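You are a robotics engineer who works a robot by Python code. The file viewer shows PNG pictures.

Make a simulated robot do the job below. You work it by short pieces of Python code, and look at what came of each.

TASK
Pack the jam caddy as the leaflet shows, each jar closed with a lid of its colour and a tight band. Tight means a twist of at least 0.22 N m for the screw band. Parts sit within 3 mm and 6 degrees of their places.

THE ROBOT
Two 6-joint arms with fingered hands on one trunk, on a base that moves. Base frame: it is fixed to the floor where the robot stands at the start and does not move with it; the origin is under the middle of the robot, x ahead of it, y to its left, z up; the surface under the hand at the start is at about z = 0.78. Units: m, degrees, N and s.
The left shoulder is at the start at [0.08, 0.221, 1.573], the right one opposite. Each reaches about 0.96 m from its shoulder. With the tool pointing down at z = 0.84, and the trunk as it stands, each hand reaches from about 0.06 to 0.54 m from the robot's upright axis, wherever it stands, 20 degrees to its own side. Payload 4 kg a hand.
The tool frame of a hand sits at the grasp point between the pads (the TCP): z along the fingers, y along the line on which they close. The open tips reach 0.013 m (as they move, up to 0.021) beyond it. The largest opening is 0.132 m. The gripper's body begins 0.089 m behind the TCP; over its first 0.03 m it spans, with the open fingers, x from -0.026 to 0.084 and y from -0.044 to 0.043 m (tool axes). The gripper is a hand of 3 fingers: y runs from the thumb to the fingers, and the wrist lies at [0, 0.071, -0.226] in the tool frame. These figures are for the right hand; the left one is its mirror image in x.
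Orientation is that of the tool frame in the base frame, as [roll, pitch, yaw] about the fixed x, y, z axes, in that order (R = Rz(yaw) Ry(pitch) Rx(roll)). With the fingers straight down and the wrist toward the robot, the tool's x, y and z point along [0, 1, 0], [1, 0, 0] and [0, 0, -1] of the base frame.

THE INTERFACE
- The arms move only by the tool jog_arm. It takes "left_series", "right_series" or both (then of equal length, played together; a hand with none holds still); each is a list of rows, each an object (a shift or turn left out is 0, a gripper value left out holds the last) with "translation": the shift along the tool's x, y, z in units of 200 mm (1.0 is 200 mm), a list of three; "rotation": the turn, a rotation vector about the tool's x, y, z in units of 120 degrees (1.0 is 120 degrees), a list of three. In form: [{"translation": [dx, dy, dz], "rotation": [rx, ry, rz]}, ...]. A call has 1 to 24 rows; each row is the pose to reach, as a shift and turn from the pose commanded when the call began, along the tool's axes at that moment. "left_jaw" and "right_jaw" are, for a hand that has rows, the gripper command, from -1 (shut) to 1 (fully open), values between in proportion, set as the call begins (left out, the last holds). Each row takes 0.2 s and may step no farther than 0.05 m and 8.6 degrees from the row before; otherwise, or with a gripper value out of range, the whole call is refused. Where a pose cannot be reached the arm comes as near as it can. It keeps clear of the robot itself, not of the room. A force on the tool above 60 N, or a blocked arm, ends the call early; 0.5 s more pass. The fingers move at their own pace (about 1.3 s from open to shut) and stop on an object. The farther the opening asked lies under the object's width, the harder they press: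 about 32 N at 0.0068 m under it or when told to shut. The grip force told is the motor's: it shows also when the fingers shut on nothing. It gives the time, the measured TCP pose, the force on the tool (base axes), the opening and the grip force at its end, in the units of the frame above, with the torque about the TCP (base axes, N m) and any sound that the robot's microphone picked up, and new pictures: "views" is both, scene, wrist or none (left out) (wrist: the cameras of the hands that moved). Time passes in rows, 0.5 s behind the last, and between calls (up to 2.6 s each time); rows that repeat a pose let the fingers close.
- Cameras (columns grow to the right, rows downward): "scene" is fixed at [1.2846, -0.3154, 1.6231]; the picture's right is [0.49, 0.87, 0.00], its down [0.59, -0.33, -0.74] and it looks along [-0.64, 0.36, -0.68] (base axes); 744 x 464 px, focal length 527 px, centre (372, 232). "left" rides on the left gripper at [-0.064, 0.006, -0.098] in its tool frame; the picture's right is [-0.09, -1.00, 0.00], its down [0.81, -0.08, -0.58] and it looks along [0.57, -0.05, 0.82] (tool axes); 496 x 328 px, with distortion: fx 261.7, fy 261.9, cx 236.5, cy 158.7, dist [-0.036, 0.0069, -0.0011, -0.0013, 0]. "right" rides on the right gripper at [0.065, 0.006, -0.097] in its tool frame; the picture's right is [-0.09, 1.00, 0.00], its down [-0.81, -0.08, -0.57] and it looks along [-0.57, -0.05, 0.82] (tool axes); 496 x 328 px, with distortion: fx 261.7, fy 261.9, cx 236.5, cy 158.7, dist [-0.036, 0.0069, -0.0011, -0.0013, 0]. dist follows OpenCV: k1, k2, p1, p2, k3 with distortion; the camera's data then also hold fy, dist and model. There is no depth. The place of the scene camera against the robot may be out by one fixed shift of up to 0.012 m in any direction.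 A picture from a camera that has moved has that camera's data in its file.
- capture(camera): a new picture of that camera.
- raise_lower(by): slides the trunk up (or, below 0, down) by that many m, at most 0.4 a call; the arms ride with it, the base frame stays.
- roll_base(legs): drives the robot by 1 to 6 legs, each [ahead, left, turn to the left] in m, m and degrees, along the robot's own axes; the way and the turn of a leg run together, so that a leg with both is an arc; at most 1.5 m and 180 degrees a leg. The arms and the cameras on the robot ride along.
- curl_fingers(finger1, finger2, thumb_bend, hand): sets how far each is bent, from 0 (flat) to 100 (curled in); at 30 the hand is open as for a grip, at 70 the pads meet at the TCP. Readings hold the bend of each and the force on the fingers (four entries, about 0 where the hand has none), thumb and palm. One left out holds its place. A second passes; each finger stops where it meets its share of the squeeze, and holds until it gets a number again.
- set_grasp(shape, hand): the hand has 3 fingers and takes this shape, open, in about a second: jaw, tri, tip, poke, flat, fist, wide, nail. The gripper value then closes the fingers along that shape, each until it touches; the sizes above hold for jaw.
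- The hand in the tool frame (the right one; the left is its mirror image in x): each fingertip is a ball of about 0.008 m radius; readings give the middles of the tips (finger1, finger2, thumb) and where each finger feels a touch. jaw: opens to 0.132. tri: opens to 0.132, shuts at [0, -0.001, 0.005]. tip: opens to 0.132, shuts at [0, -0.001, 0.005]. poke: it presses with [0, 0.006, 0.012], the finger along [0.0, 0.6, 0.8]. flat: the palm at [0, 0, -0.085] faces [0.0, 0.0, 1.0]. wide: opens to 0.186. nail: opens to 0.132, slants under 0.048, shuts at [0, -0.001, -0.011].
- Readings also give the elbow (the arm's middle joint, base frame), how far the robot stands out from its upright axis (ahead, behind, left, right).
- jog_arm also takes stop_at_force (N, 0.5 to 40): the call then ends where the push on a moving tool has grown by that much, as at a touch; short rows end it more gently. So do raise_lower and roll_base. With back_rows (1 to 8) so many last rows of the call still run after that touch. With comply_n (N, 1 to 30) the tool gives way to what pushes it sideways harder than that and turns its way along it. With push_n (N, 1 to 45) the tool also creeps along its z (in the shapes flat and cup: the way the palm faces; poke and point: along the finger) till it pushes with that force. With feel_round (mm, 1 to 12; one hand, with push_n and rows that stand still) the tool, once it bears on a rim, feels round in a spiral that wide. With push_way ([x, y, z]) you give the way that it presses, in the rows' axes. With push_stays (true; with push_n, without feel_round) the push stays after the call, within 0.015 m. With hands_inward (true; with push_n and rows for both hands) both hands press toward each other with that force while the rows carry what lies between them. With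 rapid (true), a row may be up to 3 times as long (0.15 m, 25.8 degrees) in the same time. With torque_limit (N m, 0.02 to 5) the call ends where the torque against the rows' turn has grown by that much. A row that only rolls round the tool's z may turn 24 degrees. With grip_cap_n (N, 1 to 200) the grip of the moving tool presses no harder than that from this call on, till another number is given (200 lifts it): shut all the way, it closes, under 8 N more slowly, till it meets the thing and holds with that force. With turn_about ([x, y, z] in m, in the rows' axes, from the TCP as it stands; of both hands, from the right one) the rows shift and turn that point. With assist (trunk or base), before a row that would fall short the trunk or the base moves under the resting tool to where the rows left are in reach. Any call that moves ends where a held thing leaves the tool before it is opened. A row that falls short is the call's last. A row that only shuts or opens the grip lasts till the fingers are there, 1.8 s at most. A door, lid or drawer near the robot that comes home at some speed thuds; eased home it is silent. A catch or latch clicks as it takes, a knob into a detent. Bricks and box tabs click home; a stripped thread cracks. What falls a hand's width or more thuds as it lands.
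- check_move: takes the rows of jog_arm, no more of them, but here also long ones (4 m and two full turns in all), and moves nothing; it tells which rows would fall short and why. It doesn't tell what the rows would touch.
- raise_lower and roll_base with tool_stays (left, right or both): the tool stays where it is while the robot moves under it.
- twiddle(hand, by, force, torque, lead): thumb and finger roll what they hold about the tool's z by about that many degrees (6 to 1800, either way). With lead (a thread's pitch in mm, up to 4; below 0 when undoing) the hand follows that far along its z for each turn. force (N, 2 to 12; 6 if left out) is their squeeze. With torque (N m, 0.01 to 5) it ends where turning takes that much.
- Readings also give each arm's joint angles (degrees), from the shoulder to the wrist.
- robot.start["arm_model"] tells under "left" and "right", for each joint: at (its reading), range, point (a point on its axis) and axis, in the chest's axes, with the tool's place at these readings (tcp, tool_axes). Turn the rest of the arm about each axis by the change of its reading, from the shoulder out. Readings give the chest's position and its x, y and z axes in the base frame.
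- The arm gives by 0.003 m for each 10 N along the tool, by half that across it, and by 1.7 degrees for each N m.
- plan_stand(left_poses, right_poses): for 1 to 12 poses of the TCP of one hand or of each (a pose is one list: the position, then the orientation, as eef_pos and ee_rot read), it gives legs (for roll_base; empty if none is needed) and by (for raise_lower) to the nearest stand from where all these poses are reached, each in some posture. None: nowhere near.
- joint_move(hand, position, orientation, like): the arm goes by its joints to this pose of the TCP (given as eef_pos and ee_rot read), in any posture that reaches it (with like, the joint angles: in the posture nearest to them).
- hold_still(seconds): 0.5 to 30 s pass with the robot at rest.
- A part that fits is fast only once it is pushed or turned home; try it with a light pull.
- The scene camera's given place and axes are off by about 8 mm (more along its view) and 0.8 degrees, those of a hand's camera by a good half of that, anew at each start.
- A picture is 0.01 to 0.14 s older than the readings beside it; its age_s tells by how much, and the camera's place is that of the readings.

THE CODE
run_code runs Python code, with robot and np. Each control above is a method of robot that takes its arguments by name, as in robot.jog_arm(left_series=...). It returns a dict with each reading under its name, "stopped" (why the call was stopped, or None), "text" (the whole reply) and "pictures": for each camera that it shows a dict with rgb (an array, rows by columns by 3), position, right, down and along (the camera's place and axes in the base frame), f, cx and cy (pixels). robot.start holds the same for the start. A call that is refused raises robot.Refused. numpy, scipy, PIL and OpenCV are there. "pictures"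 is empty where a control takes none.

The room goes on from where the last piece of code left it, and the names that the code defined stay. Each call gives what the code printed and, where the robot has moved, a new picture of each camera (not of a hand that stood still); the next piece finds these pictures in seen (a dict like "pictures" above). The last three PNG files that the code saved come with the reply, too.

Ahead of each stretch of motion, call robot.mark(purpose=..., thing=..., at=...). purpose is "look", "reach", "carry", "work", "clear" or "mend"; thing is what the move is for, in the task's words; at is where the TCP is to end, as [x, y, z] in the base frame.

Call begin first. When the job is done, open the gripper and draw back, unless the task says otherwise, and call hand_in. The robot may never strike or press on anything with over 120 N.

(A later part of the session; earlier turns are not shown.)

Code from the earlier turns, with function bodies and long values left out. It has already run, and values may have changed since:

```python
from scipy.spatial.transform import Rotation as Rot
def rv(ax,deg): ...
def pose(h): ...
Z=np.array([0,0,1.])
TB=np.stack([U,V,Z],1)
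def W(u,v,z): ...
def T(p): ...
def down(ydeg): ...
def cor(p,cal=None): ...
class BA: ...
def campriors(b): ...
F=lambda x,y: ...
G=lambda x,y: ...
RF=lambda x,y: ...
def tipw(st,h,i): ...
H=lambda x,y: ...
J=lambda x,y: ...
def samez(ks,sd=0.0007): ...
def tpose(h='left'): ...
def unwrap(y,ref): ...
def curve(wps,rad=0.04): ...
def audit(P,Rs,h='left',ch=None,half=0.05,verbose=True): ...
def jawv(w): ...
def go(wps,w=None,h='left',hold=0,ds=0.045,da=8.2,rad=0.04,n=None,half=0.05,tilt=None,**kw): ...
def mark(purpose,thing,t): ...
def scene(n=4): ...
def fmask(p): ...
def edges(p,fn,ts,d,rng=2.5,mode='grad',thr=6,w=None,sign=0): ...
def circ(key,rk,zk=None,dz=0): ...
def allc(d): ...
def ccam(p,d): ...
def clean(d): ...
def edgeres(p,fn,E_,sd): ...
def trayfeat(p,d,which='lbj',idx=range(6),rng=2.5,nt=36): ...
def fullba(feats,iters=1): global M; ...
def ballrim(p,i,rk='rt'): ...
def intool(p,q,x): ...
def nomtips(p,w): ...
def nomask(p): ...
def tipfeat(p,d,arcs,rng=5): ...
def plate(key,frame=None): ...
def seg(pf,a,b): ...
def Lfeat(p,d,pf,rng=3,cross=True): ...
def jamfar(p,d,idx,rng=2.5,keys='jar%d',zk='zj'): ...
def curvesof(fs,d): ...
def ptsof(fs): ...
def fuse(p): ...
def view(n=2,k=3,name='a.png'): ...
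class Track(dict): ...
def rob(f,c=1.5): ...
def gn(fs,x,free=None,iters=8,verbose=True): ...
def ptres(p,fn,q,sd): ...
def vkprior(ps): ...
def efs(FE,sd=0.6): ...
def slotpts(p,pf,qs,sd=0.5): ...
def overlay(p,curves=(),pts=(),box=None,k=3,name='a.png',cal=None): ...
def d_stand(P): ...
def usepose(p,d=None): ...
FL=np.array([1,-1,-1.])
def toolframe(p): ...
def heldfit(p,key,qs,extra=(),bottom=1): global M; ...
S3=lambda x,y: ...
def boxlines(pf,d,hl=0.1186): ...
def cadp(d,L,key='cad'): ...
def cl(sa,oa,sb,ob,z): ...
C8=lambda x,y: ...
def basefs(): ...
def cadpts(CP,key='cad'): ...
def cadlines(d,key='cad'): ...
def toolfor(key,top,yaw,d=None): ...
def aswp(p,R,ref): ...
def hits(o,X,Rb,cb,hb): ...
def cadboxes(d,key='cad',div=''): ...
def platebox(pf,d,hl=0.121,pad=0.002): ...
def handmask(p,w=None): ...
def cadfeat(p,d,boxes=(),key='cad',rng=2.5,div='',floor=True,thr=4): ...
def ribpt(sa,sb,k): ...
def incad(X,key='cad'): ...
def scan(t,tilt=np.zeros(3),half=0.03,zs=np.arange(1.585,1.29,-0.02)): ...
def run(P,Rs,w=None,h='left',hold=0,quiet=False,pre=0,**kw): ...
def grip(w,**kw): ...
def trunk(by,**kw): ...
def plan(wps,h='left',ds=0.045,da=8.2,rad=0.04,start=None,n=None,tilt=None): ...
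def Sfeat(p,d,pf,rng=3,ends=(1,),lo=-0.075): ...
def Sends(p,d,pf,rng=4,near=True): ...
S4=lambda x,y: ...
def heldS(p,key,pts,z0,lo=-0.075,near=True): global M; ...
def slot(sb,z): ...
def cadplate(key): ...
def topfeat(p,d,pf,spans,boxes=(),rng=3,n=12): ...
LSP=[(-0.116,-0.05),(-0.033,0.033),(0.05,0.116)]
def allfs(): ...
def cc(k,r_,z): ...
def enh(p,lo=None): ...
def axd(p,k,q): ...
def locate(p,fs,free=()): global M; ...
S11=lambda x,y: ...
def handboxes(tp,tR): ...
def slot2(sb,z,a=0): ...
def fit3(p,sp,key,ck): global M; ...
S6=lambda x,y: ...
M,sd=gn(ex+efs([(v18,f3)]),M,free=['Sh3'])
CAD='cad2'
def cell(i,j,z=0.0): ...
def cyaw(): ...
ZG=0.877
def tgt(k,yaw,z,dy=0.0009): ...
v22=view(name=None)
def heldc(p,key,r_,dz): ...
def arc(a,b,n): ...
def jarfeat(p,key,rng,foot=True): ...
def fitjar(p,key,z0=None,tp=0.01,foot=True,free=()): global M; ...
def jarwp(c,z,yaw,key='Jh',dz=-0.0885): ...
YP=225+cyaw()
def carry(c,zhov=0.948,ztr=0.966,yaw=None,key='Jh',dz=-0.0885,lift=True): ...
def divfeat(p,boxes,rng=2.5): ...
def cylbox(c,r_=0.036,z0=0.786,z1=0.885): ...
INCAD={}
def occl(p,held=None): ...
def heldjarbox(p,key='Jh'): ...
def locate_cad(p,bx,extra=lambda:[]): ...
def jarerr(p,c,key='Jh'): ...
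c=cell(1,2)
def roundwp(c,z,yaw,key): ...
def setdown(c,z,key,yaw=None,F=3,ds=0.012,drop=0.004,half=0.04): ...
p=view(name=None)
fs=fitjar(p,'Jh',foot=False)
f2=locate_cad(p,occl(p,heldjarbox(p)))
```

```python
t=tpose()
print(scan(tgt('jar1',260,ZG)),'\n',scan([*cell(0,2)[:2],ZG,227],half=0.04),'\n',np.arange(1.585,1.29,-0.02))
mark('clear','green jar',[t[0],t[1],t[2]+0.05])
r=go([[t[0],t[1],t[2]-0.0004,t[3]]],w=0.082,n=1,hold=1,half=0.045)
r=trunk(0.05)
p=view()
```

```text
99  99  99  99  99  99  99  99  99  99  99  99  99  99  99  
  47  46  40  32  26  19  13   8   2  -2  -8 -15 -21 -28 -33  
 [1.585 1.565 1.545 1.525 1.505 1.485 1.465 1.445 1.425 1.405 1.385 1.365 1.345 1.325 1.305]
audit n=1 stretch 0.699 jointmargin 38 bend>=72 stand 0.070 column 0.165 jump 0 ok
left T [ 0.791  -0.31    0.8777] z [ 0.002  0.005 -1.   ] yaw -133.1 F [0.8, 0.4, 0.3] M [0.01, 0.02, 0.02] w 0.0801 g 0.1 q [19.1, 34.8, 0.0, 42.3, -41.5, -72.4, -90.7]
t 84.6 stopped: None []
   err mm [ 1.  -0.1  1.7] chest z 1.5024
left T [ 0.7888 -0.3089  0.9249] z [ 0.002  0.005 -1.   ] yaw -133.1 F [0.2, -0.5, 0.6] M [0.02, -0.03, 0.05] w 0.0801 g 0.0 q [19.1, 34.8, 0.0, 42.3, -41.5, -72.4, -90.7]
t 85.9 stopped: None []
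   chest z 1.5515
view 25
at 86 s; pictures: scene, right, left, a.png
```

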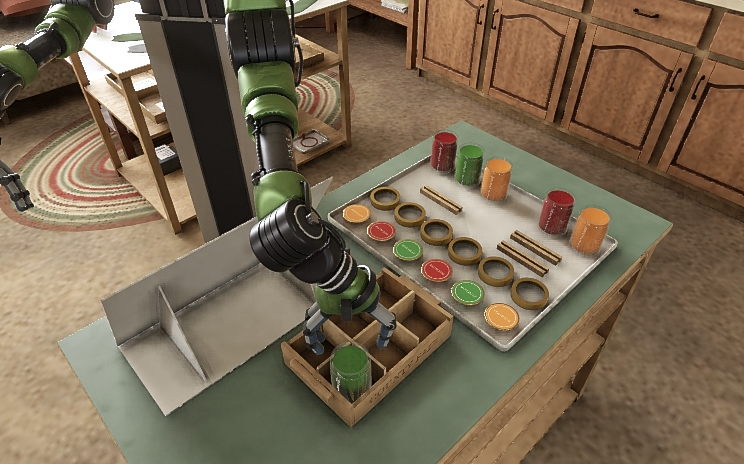

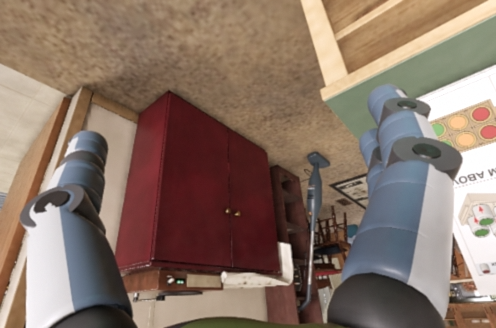

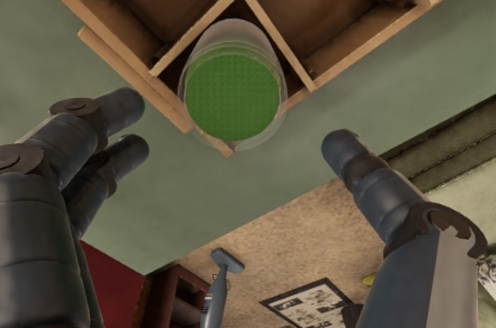

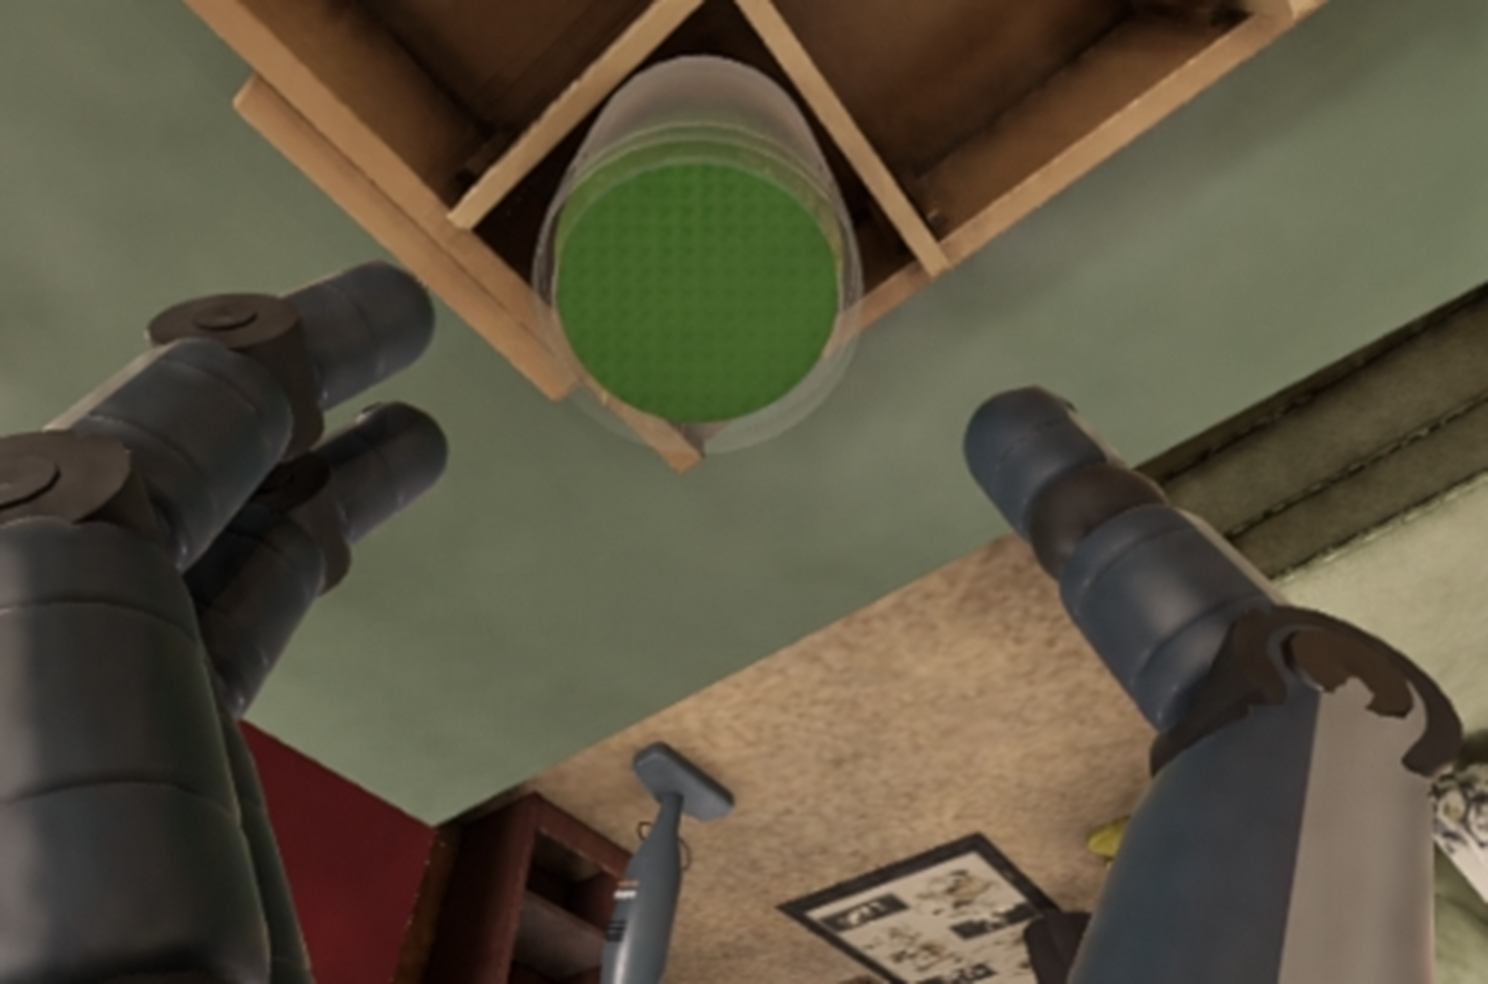

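```python
def placed(i,j): 
    k='J%d%d'%(i,j); M[k]=cell(i,j)[:2].copy(); INCAD[(i,j)]=k; return k
def measj(p,ijs,held=None,name='a.png',box=None,k=3,extra=[]):
    global M
    if 'mask' not in p: handmask(p)
    keys=[INCAD[a] for a in ijs]; ts=np.linspace(0,2*np.pi,48,endpoint=False)
    for rng in (4.5,2.5,2):
        fs=cadfeat(p,M,occl(p,held),key=CAD,div='L12',rng=min(rng,3.5),floor=False)
        fj=[(circ(k_,'rj','zj'),edges(p,circ(k_,'rj','zj'),ts,M,rng,'grad',8)) for k_ in keys]
        M,sd=gn(vkprior([p])+efs([(p,fs+fj)],0.7),M,free=[p['vk']]+keys+extra,verbose=False)
    print(p['vk'],(M[p['vk']]*1000).round(1),'n',sum(len(e[0]) for f,e in fs))
    for a,k_,f in zip(ijs,keys,fj): print(k_,'off mm',((M[k_]-cell(*a)[:2])*1000).round(1),'sd',(sd[k_]*1000).round(1),len(f[1][0]))
    if name: overlay(p,curvesof(fs+fj,M),ptsof(fs+fj),box=box,k=k,name=name)
    return fs+fj
placed(1,2); fs=measj(p,[(1,2)],box=(40,0,440,180),k=4); usepose(p)
```

```text
vk25 [-0.   0.8  0.6  0.4 -0.5 -0.2] n 45
J12 off mm [-0.3 -0.7] sd [0.2 0.2] 48
at 86 s; pictures: a.png
```

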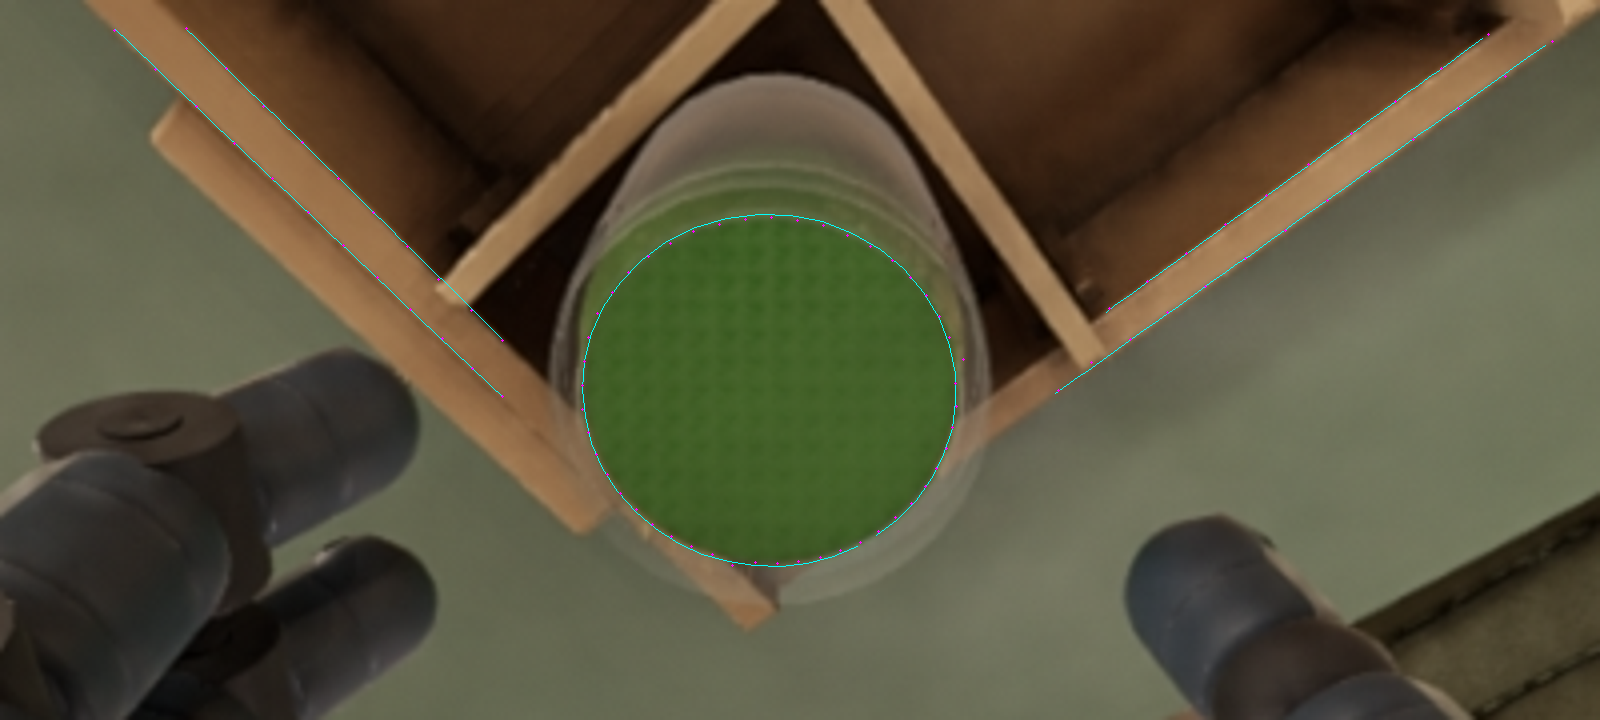

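```python
def tojar(k,gy,via=None,zh=0.945,w=0.086):
    t=tpose(); g=tgt(k,gy,ZG,dy=0.0016); wps=([] if t[2]>0.915 else [[t[0],t[1],0.92,t[3]]])
    v=via or [t[0]+(g[0]-t[0])*0.25,t[1]+(g[1]-t[1])*0.45,zh+0.005,t[3]+(gy-t[3])*0.45]
    return go(wps+[v,[g[0],g[1],zh,gy],g],w=w,pre=int(len(wps)>0),hold=1,half=0.052),g
g=tgt('jar1',260,ZG,0.0016); mark('reach','green jar',g)
r,g=tojar('jar1',260)
p=view(); handmask(p)
fs=jamfar(p,M,[1],4); fs+=jamfar(p,M,[0,2,4,5],3); print([len(e[0]) for f,e in fs]); overlay(p,curvesof(fs,M),ptsof(fs),name='b.png')
```

```text
audit n=19 stretch 0.694 jointmargin 10 bend>=51 stand 0.087 column 0.122 jump 9 ok
left T [0.5389 0.3007 0.8751] z [-0.001 -0.005 -1.   ] yaw -99.7 F [-0.2, 0.3, -0.3] M [-0.02, 0.0, 0.02] w 0.0849 g 0.0 q [97.5, 5.1, 0.0, 77.9, -26.6, -51.1, -136.1]
t 91.0 stopped: None []
   err mm [-1.3 -3.2 -1.9] chest z 1.5515
view 26
[18, 18]
at 91 s; pictures: scene, left, a.png, b.png
```

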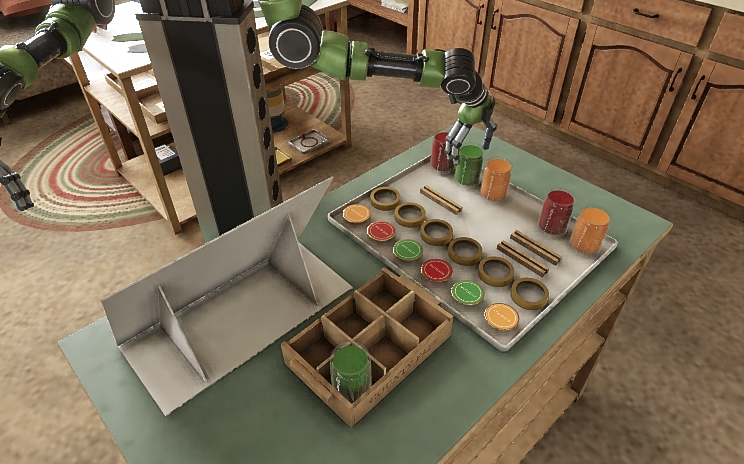

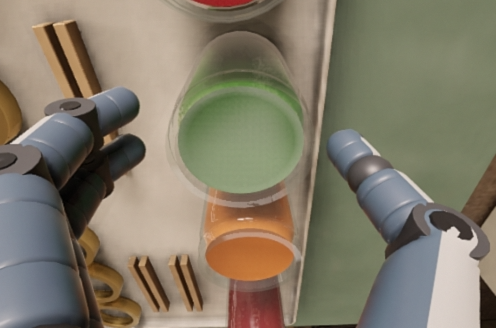

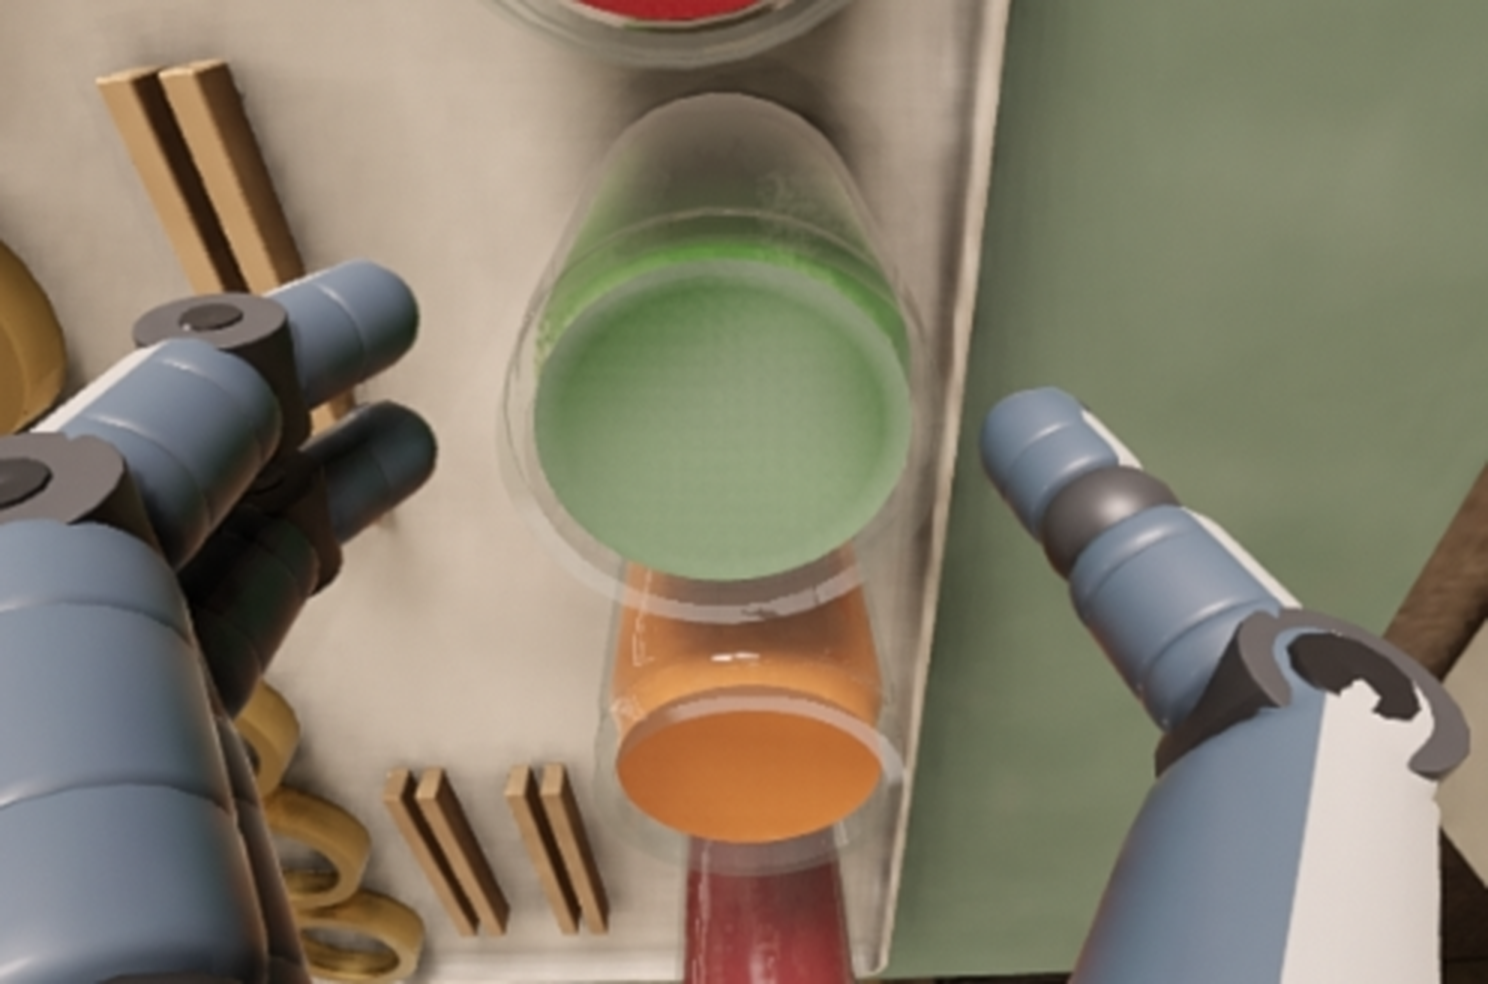

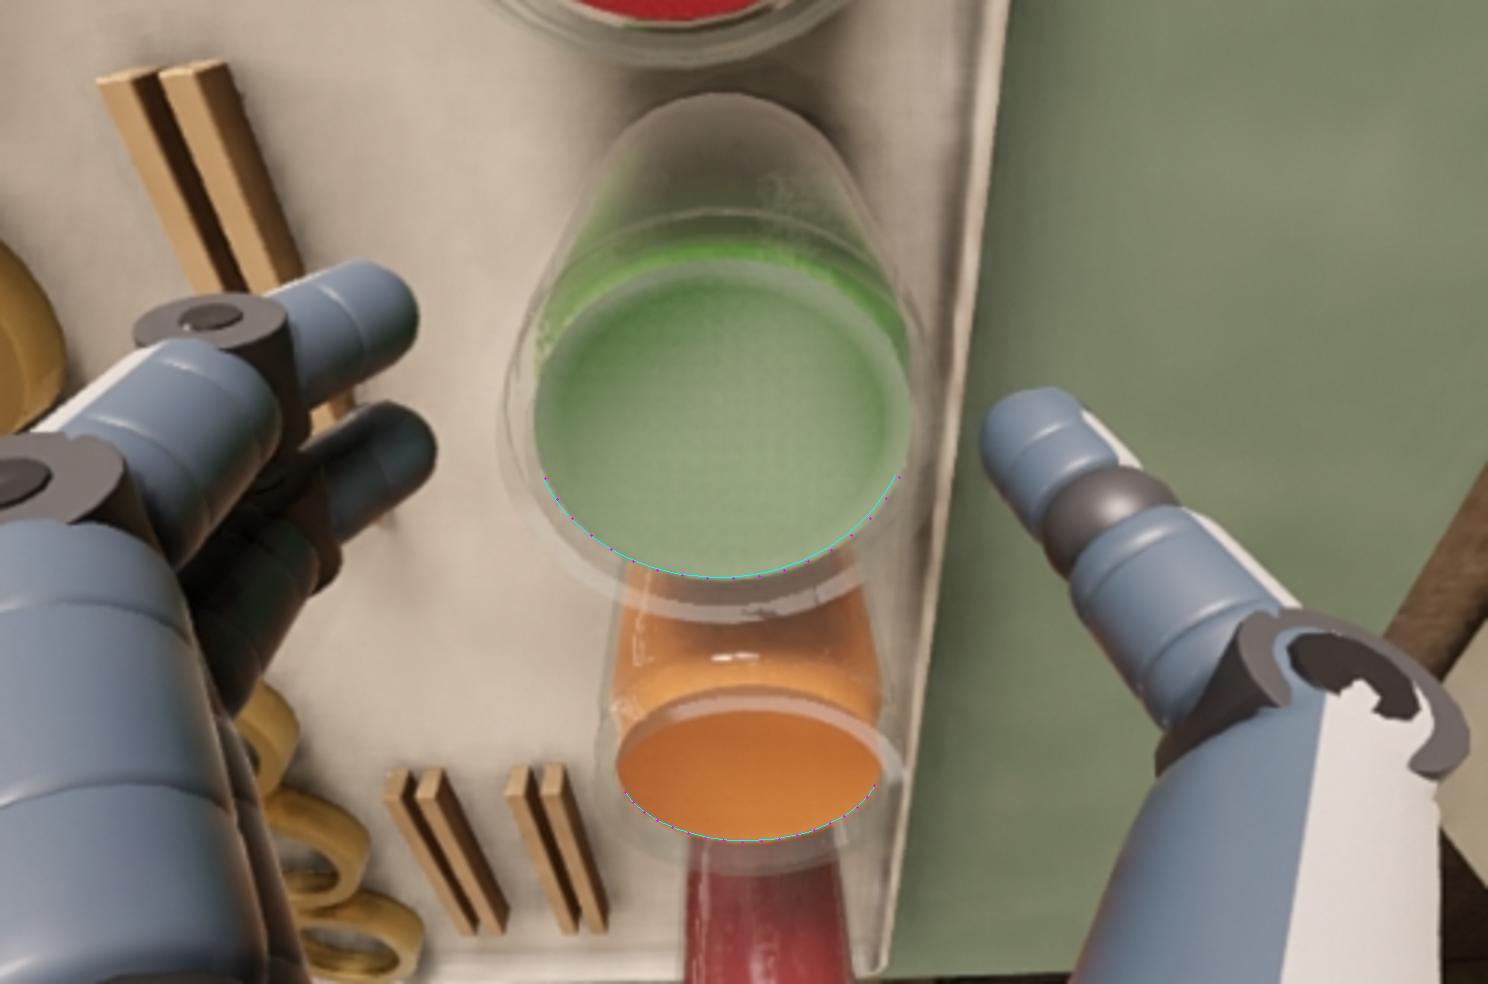

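```python
locate(p,fs)
r=go([g],w=0.04,n=1,hold=3)
print(r['left_finger forces'])
c=cell(0,2); M['Jh']=np.array([0,-0.0016,-0.0014,0,0.])
if abs(r['left_width']-0.056)<0.005:
    mark('carry','green jar',[c[0],c[1],ZG])
    r=carry(c)
    p=view(); handmask(p)
    fj=fitjar(p,'Jh'); fs=locate_cad(p,occl(p,heldjarbox(p))); jarerr(p,c); overlay(p,curvesof(fs+fj,M),ptsof(fs+fj),name='b.png')
```

```text
rms 0.47 n 42 it 2
vk26 [-0.3 -0.5 -0.1  0.1 -0.2  0.6] tool [  0.5385   0.3004   0.8751 260.3743]
audit n=1 stretch 0.609 jointmargin 10 bend>=51 stand 0.254 column 0.123 jump 0 ok
left T [0.5389 0.3049 0.875 ] z [-0.003 -0.008 -1.   ] yaw -100.1 F [0.8, 0.3, 0.2] M [-0.06, -0.03, -0.02] w 0.0565 g 32.2 q [97.9, 5.6, 0.0, 77.5, -25.9, -51.0, -137.2]
t 92.3 stopped: None []
   err mm [-1.3  0.9 -2. ] chest z 1.5515
[15.5, 16.9, 0.0, 0.0, 32.4, 0.0]
audit n=17 stretch 0.635 jointmargin 10 bend>=53 stand 0.033 column 0.102 jump 9 ok
left T [ 0.7091 -0.3125  0.9448] z [ 0.002  0.015 -1.   ] yaw -132.8 F [0.1, 0.1, -5.0] M [-0.01, 0.01, 0.02] w 0.0563 g 32.0 q [13.9, 20.4, 0.0, 69.0, -40.6, -85.5, -94.9]
t 96.3 stopped: None []
   err mm [ 0.8  0.2 -3.2] chest z 1.5511
view 27
Jh [-0.7 -2.1  0.2] [ 1.16 -1.57] 73
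vk27 [ 0.6  0.2  0.5  0.5 -0.8 -0.4] n 43 tool [  0.7107  -0.3127   0.9451 227.0886]
top err [1.6 0.1] foot err [4.8 1.2] jam z 0.9453
at 96 s; pictures: scene, left, a.png, b.png
```

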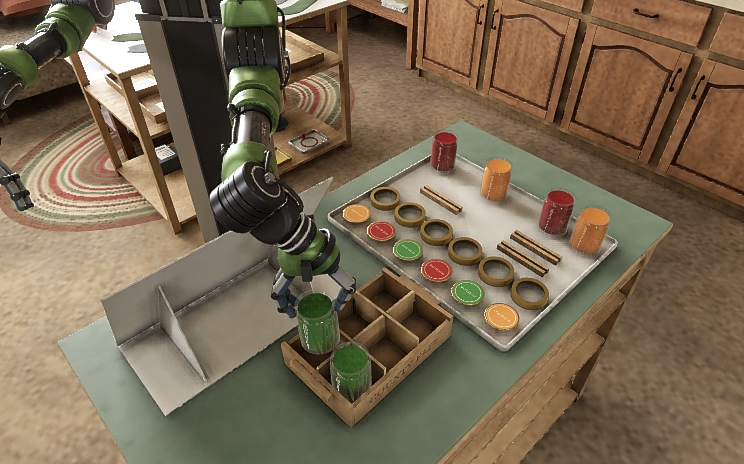

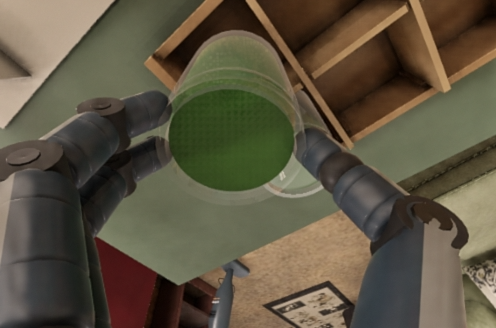

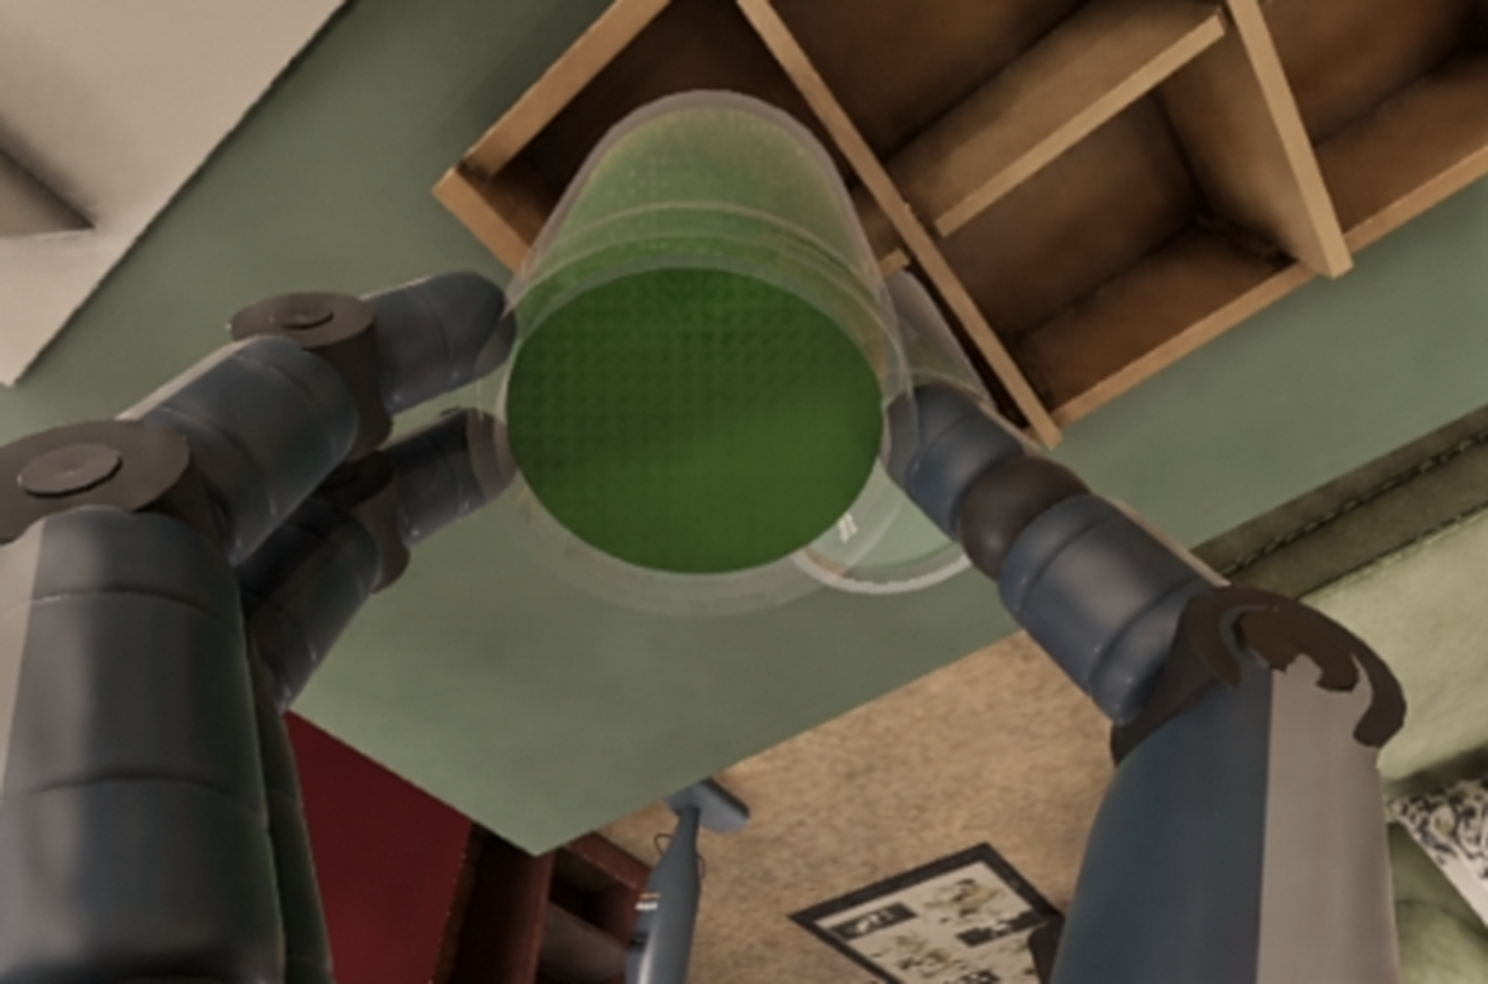

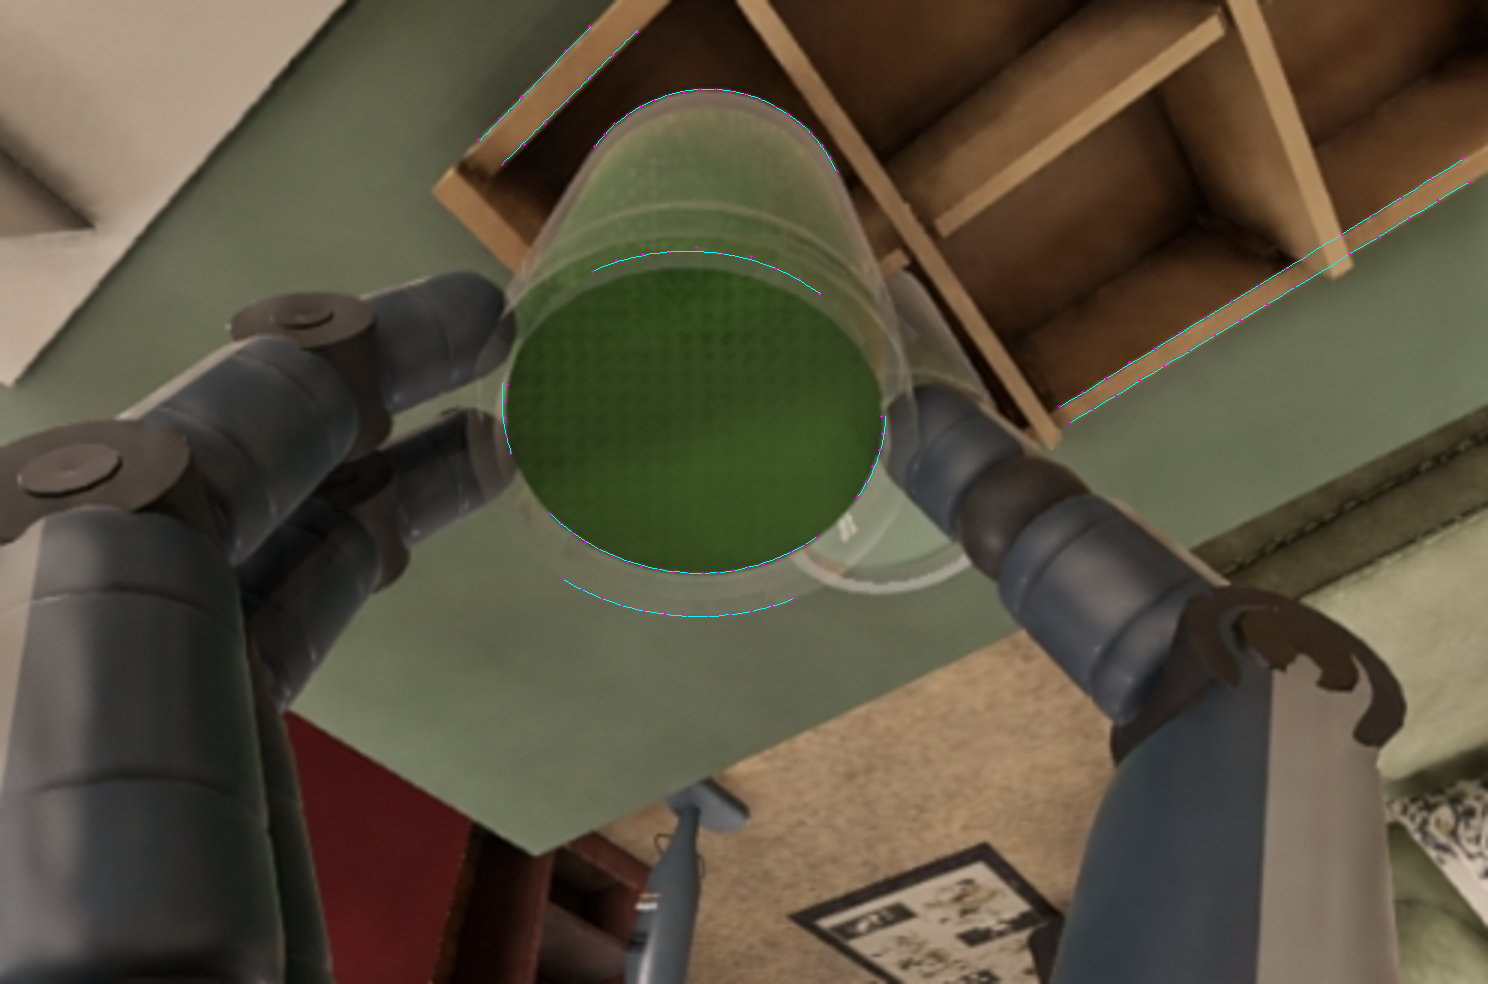

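```python
r=setdown(c,0.871,'Jh')
p=view(); handmask(p)
fj=fitjar(p,'Jh',foot=False); fs=locate_cad(p,occl(p,heldjarbox(p))); jarerr(p,c); overlay(p,curvesof(fs+fj,M),ptsof(fs+fj),name='a.png')
```

```text
audit n=9 stretch 0.687 jointmargin 30 bend>=74 stand 0.044 column 0.149 jump 3 ok
left T [ 0.707  -0.3139  0.8755] z [-0.031 -0.005 -1.   ] yaw -132.9 F [0.1, -0.8, -3.1] M [-0.01, 0.04, -0.02] w 0.0563 g 31.6 q [14.5, 23.6, 0.0, 52.7, -39.8, -75.7, -87.6]
t 100.1 stopped: stopped in row 9 (left hand): the force on the tool changed by as much as was asked; the commanded pose now lies on the row's line, as far along as the tool got []
   err mm [-2.1 -1.1  4.8] chest z 1.5515
view 28
Jh [-0.5 -2.3  0. ] [ 1.62 -2.38] 51
vk28 [ 0.2  0.1  0.4  0.4 -0.4 -0.1] n 25 tool [  0.7069  -0.3139   0.8763 227.1085]
top err [-2.3 -1.3] foot err [-0.6 -2.5] jam z 0.8764
at 100 s; pictures: scene, left, a.png
```

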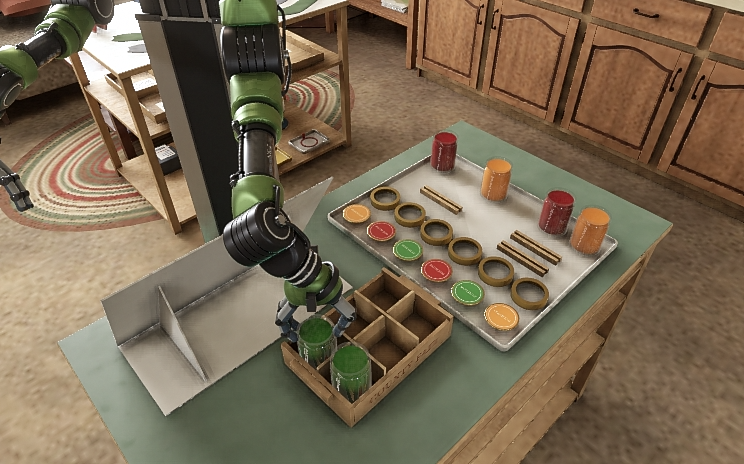

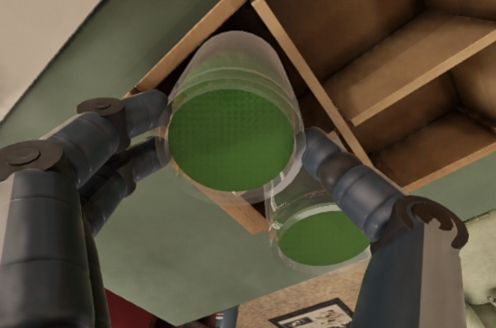

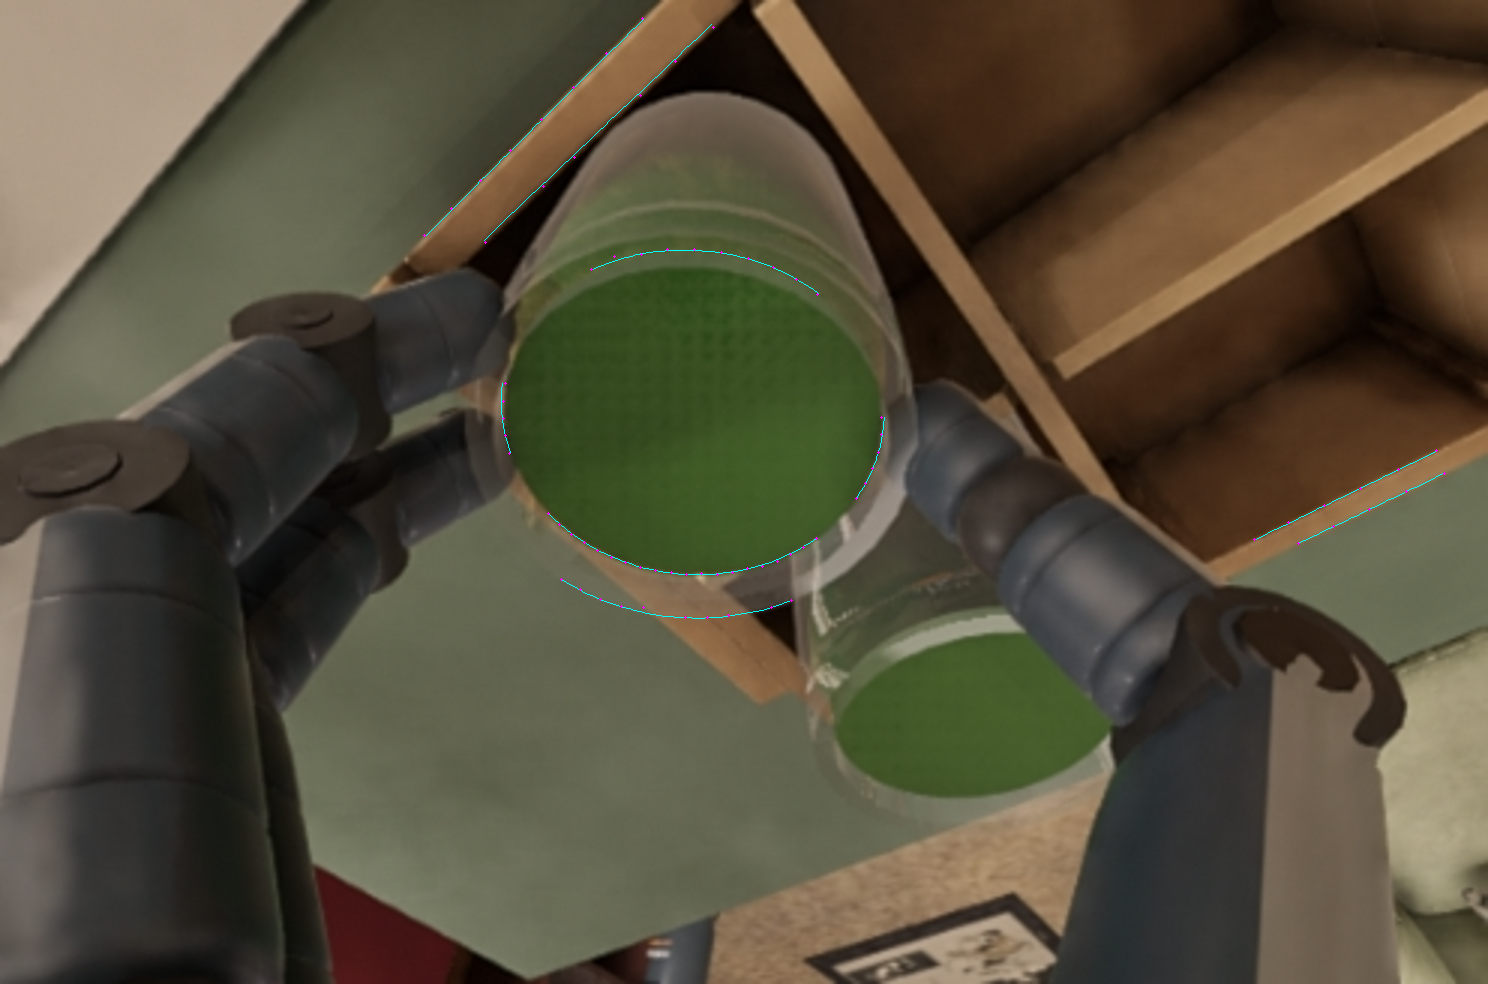

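```python
M['Jh'][3:]=np.radians([1.16,-1.57])
fj=fitjar(p,'Jh',foot=True); fs=locate_cad(p,occl(p,heldjarbox(p)),extra=lambda:jamfar(p,M,['J12'],2.5)); o=jarerr(p,c); overlay(p,curvesof(fs+fj,M),ptsof(fs+fj),name='a.png')
```

```text
Jh [-0.7 -2.3  0.4] [ 1.32 -1.89] 70
vk28 [ 0.2 -0.3  0.6  0.2 -0.4 -0.2] n 35 tool [  0.7069  -0.3143   0.8764 227.1041]
top err [-2.4 -1.5] foot err [-1.6 -2.5] jam z 0.877
at 100 s; pictures: a.png
```

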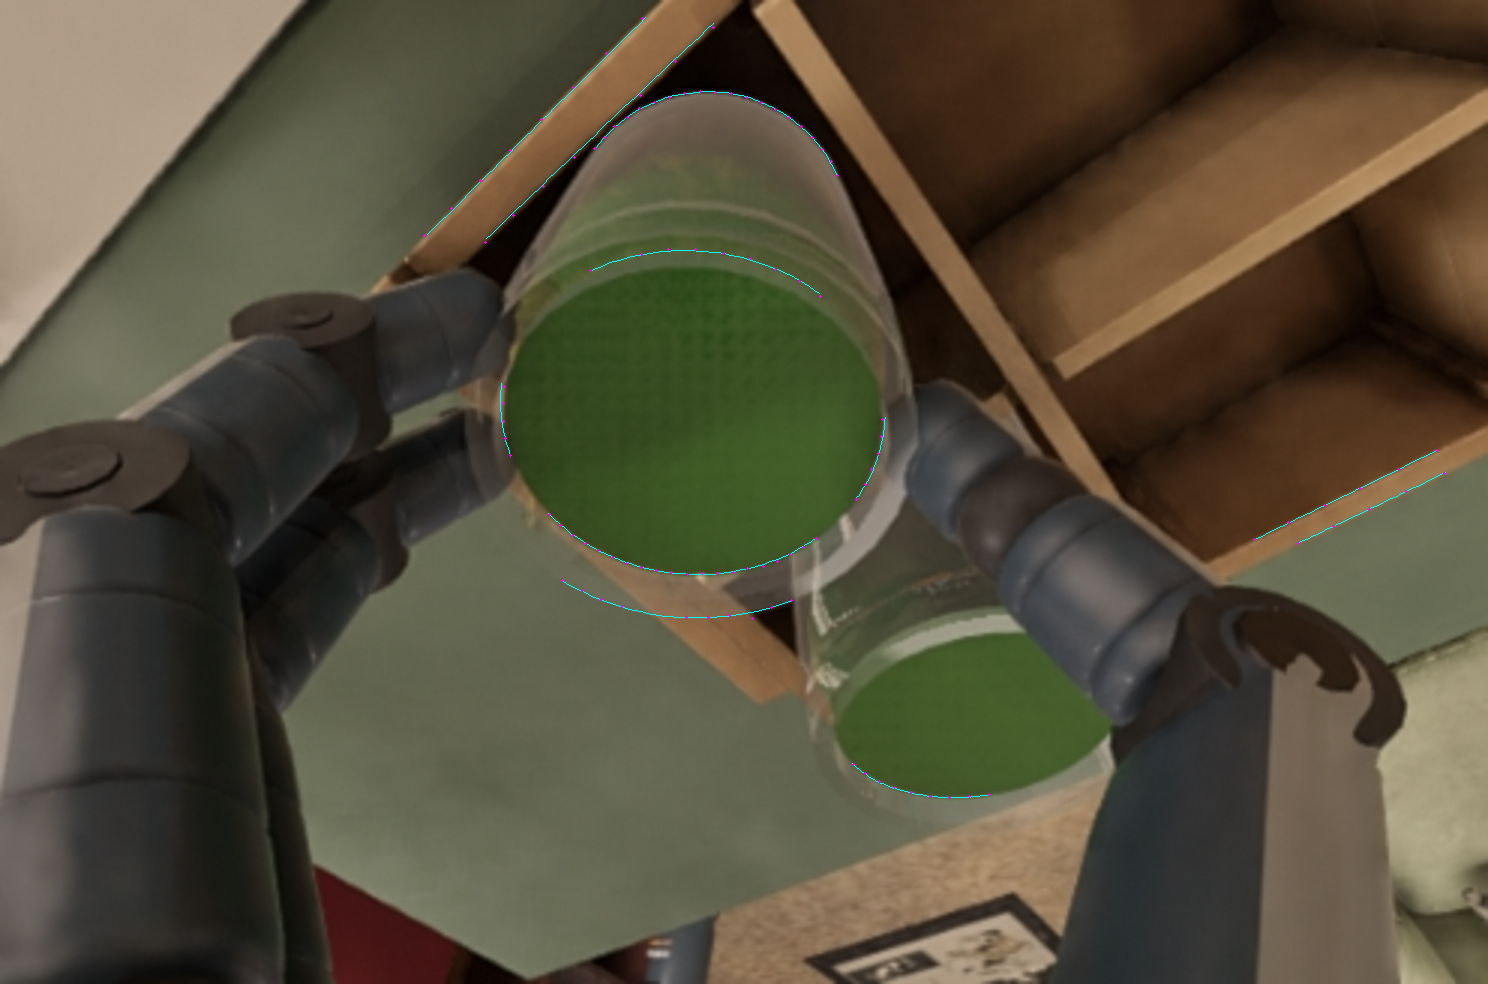

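```python
def nudge(d,w=None,hold=1,n=1,pre=0,**kw):
    p0,R0=pose('left'); P=np.array([p0+W(*(np.array(d)*(i+1)/n))-W(0,0,0) for i in range(n)]); return run(P,np.array([R0]*n),w=w,hold=hold,pre=pre,**kw)
r=nudge([0.002,0.0023,0.0002])
p=view(name=None); handmask(p)
fj=fitjar(p,'Jh',foot=True); fs=locate_cad(p,occl(p,heldjarbox(p)),extra=lambda:jamfar(p,M,['J12'],2.5)); o=jarerr(p,c)
```

```text
left T [ 0.708  -0.3119  0.8759] z [-0.029 -0.006 -1.   ] yaw -132.9 F [0.0, 0.2, -4.1] M [-0.02, 0.01, 0.0] w 0.0563 g 32.0 q [14.7, 23.7, 0.0, 52.5, -39.8, -75.4, -87.7]
t 100.8 stopped: None []
   err mm [-0.8  0.1 -0.7] chest z 1.5516
view 29
Jh [-0.8 -2.3  0.5] [ 1.32 -2.12] 73
vk29 [-0.  -0.5  0.9  0.3 -0.6 -0.3] n 38 tool [  0.7081  -0.3126   0.8763 227.1052]
top err [-1.2  0.2] foot err [-0.2 -1. ] jam z 0.8769
at 101 s; pictures: scene
```

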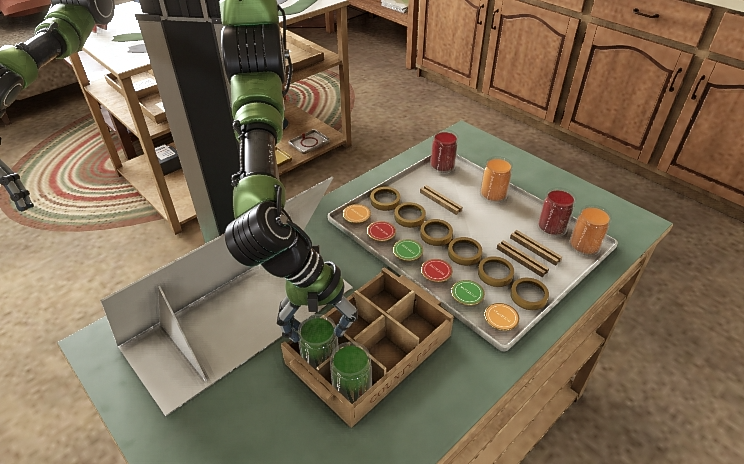

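```python
def letgo(thing,w=0.082,dz=-0.0007,up=0.045):
    t=tpose(); mark('clear',thing,[t[0],t[1],t[2]+up])
    p0,R0=pose('left'); P=np.array([p0+[0,0,z] for z in (dz,dz,up*0.35,up)]); return run(P,np.array([R0]*4),w=w)
def tojar(k,gy,thing,via=None,zh=0.945,w=0.084,dz=-0.0007,zend=None):
    t=tpose(); g=tgt(k,gy,ZG,dy=0.0016); wps=([] if t[2]>0.915 else [[t[0],t[1],0.935,t[3]]]); e=g if zend is None else [g[0],g[1],zend,gy]
    mark('reach',thing,g)
    v=via or [t[0]+(g[0]-t[0])*0.25,t[1]+(g[1]-t[1])*0.45,zh+0.005,t[3]+(gy-t[3])*0.45]
    P,Rs=plan(wps+[v]+([[g[0],g[1],zh,gy]] if zend is None else [])+[e],ds=0.047,rad=0.03); assert audit(P,Rs,half=0.052)
    if wps: p0,R0=pose('left'); P=np.r_[[p0+[0,0,dz]]*2,P]; Rs=np.r_[[R0]*2,Rs]
    assert len(P)<24
    return run(P,Rs,w=w,hold=1),g
placed(0,2)
r,g=tojar('jar2',250,'orange jar')
p=view(name=None); handmask(p)
fs=jamfar(p,M,[2],4); fs+=jamfar(p,M,[4,5],3); print([len(e[0]) for f,e in fs]); overlay(p,curvesof(fs,M),ptsof(fs),name='b.png',k=2)
```

```text
audit n=18 stretch 0.674 jointmargin 16 bend>=46 stand 0.053 column 0.125 jump 9 ok
left T [0.6247 0.3044 0.878 ] z [-0.002 -0.001 -1.   ] yaw -110.2 F [0.0, -0.1, -0.2] M [0.0, 0.02, 0.02] w 0.0845 g 0.1 q [91.2, 14.8, 0.0, 65.5, -25.1, -47.0, -139.5]
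t 106.4 stopped: None []
   err mm [ 0.3 -0.   1. ] chest z 1.5524
view 30
[18, 16]
at 106 s; pictures: scene, left, b.png
```

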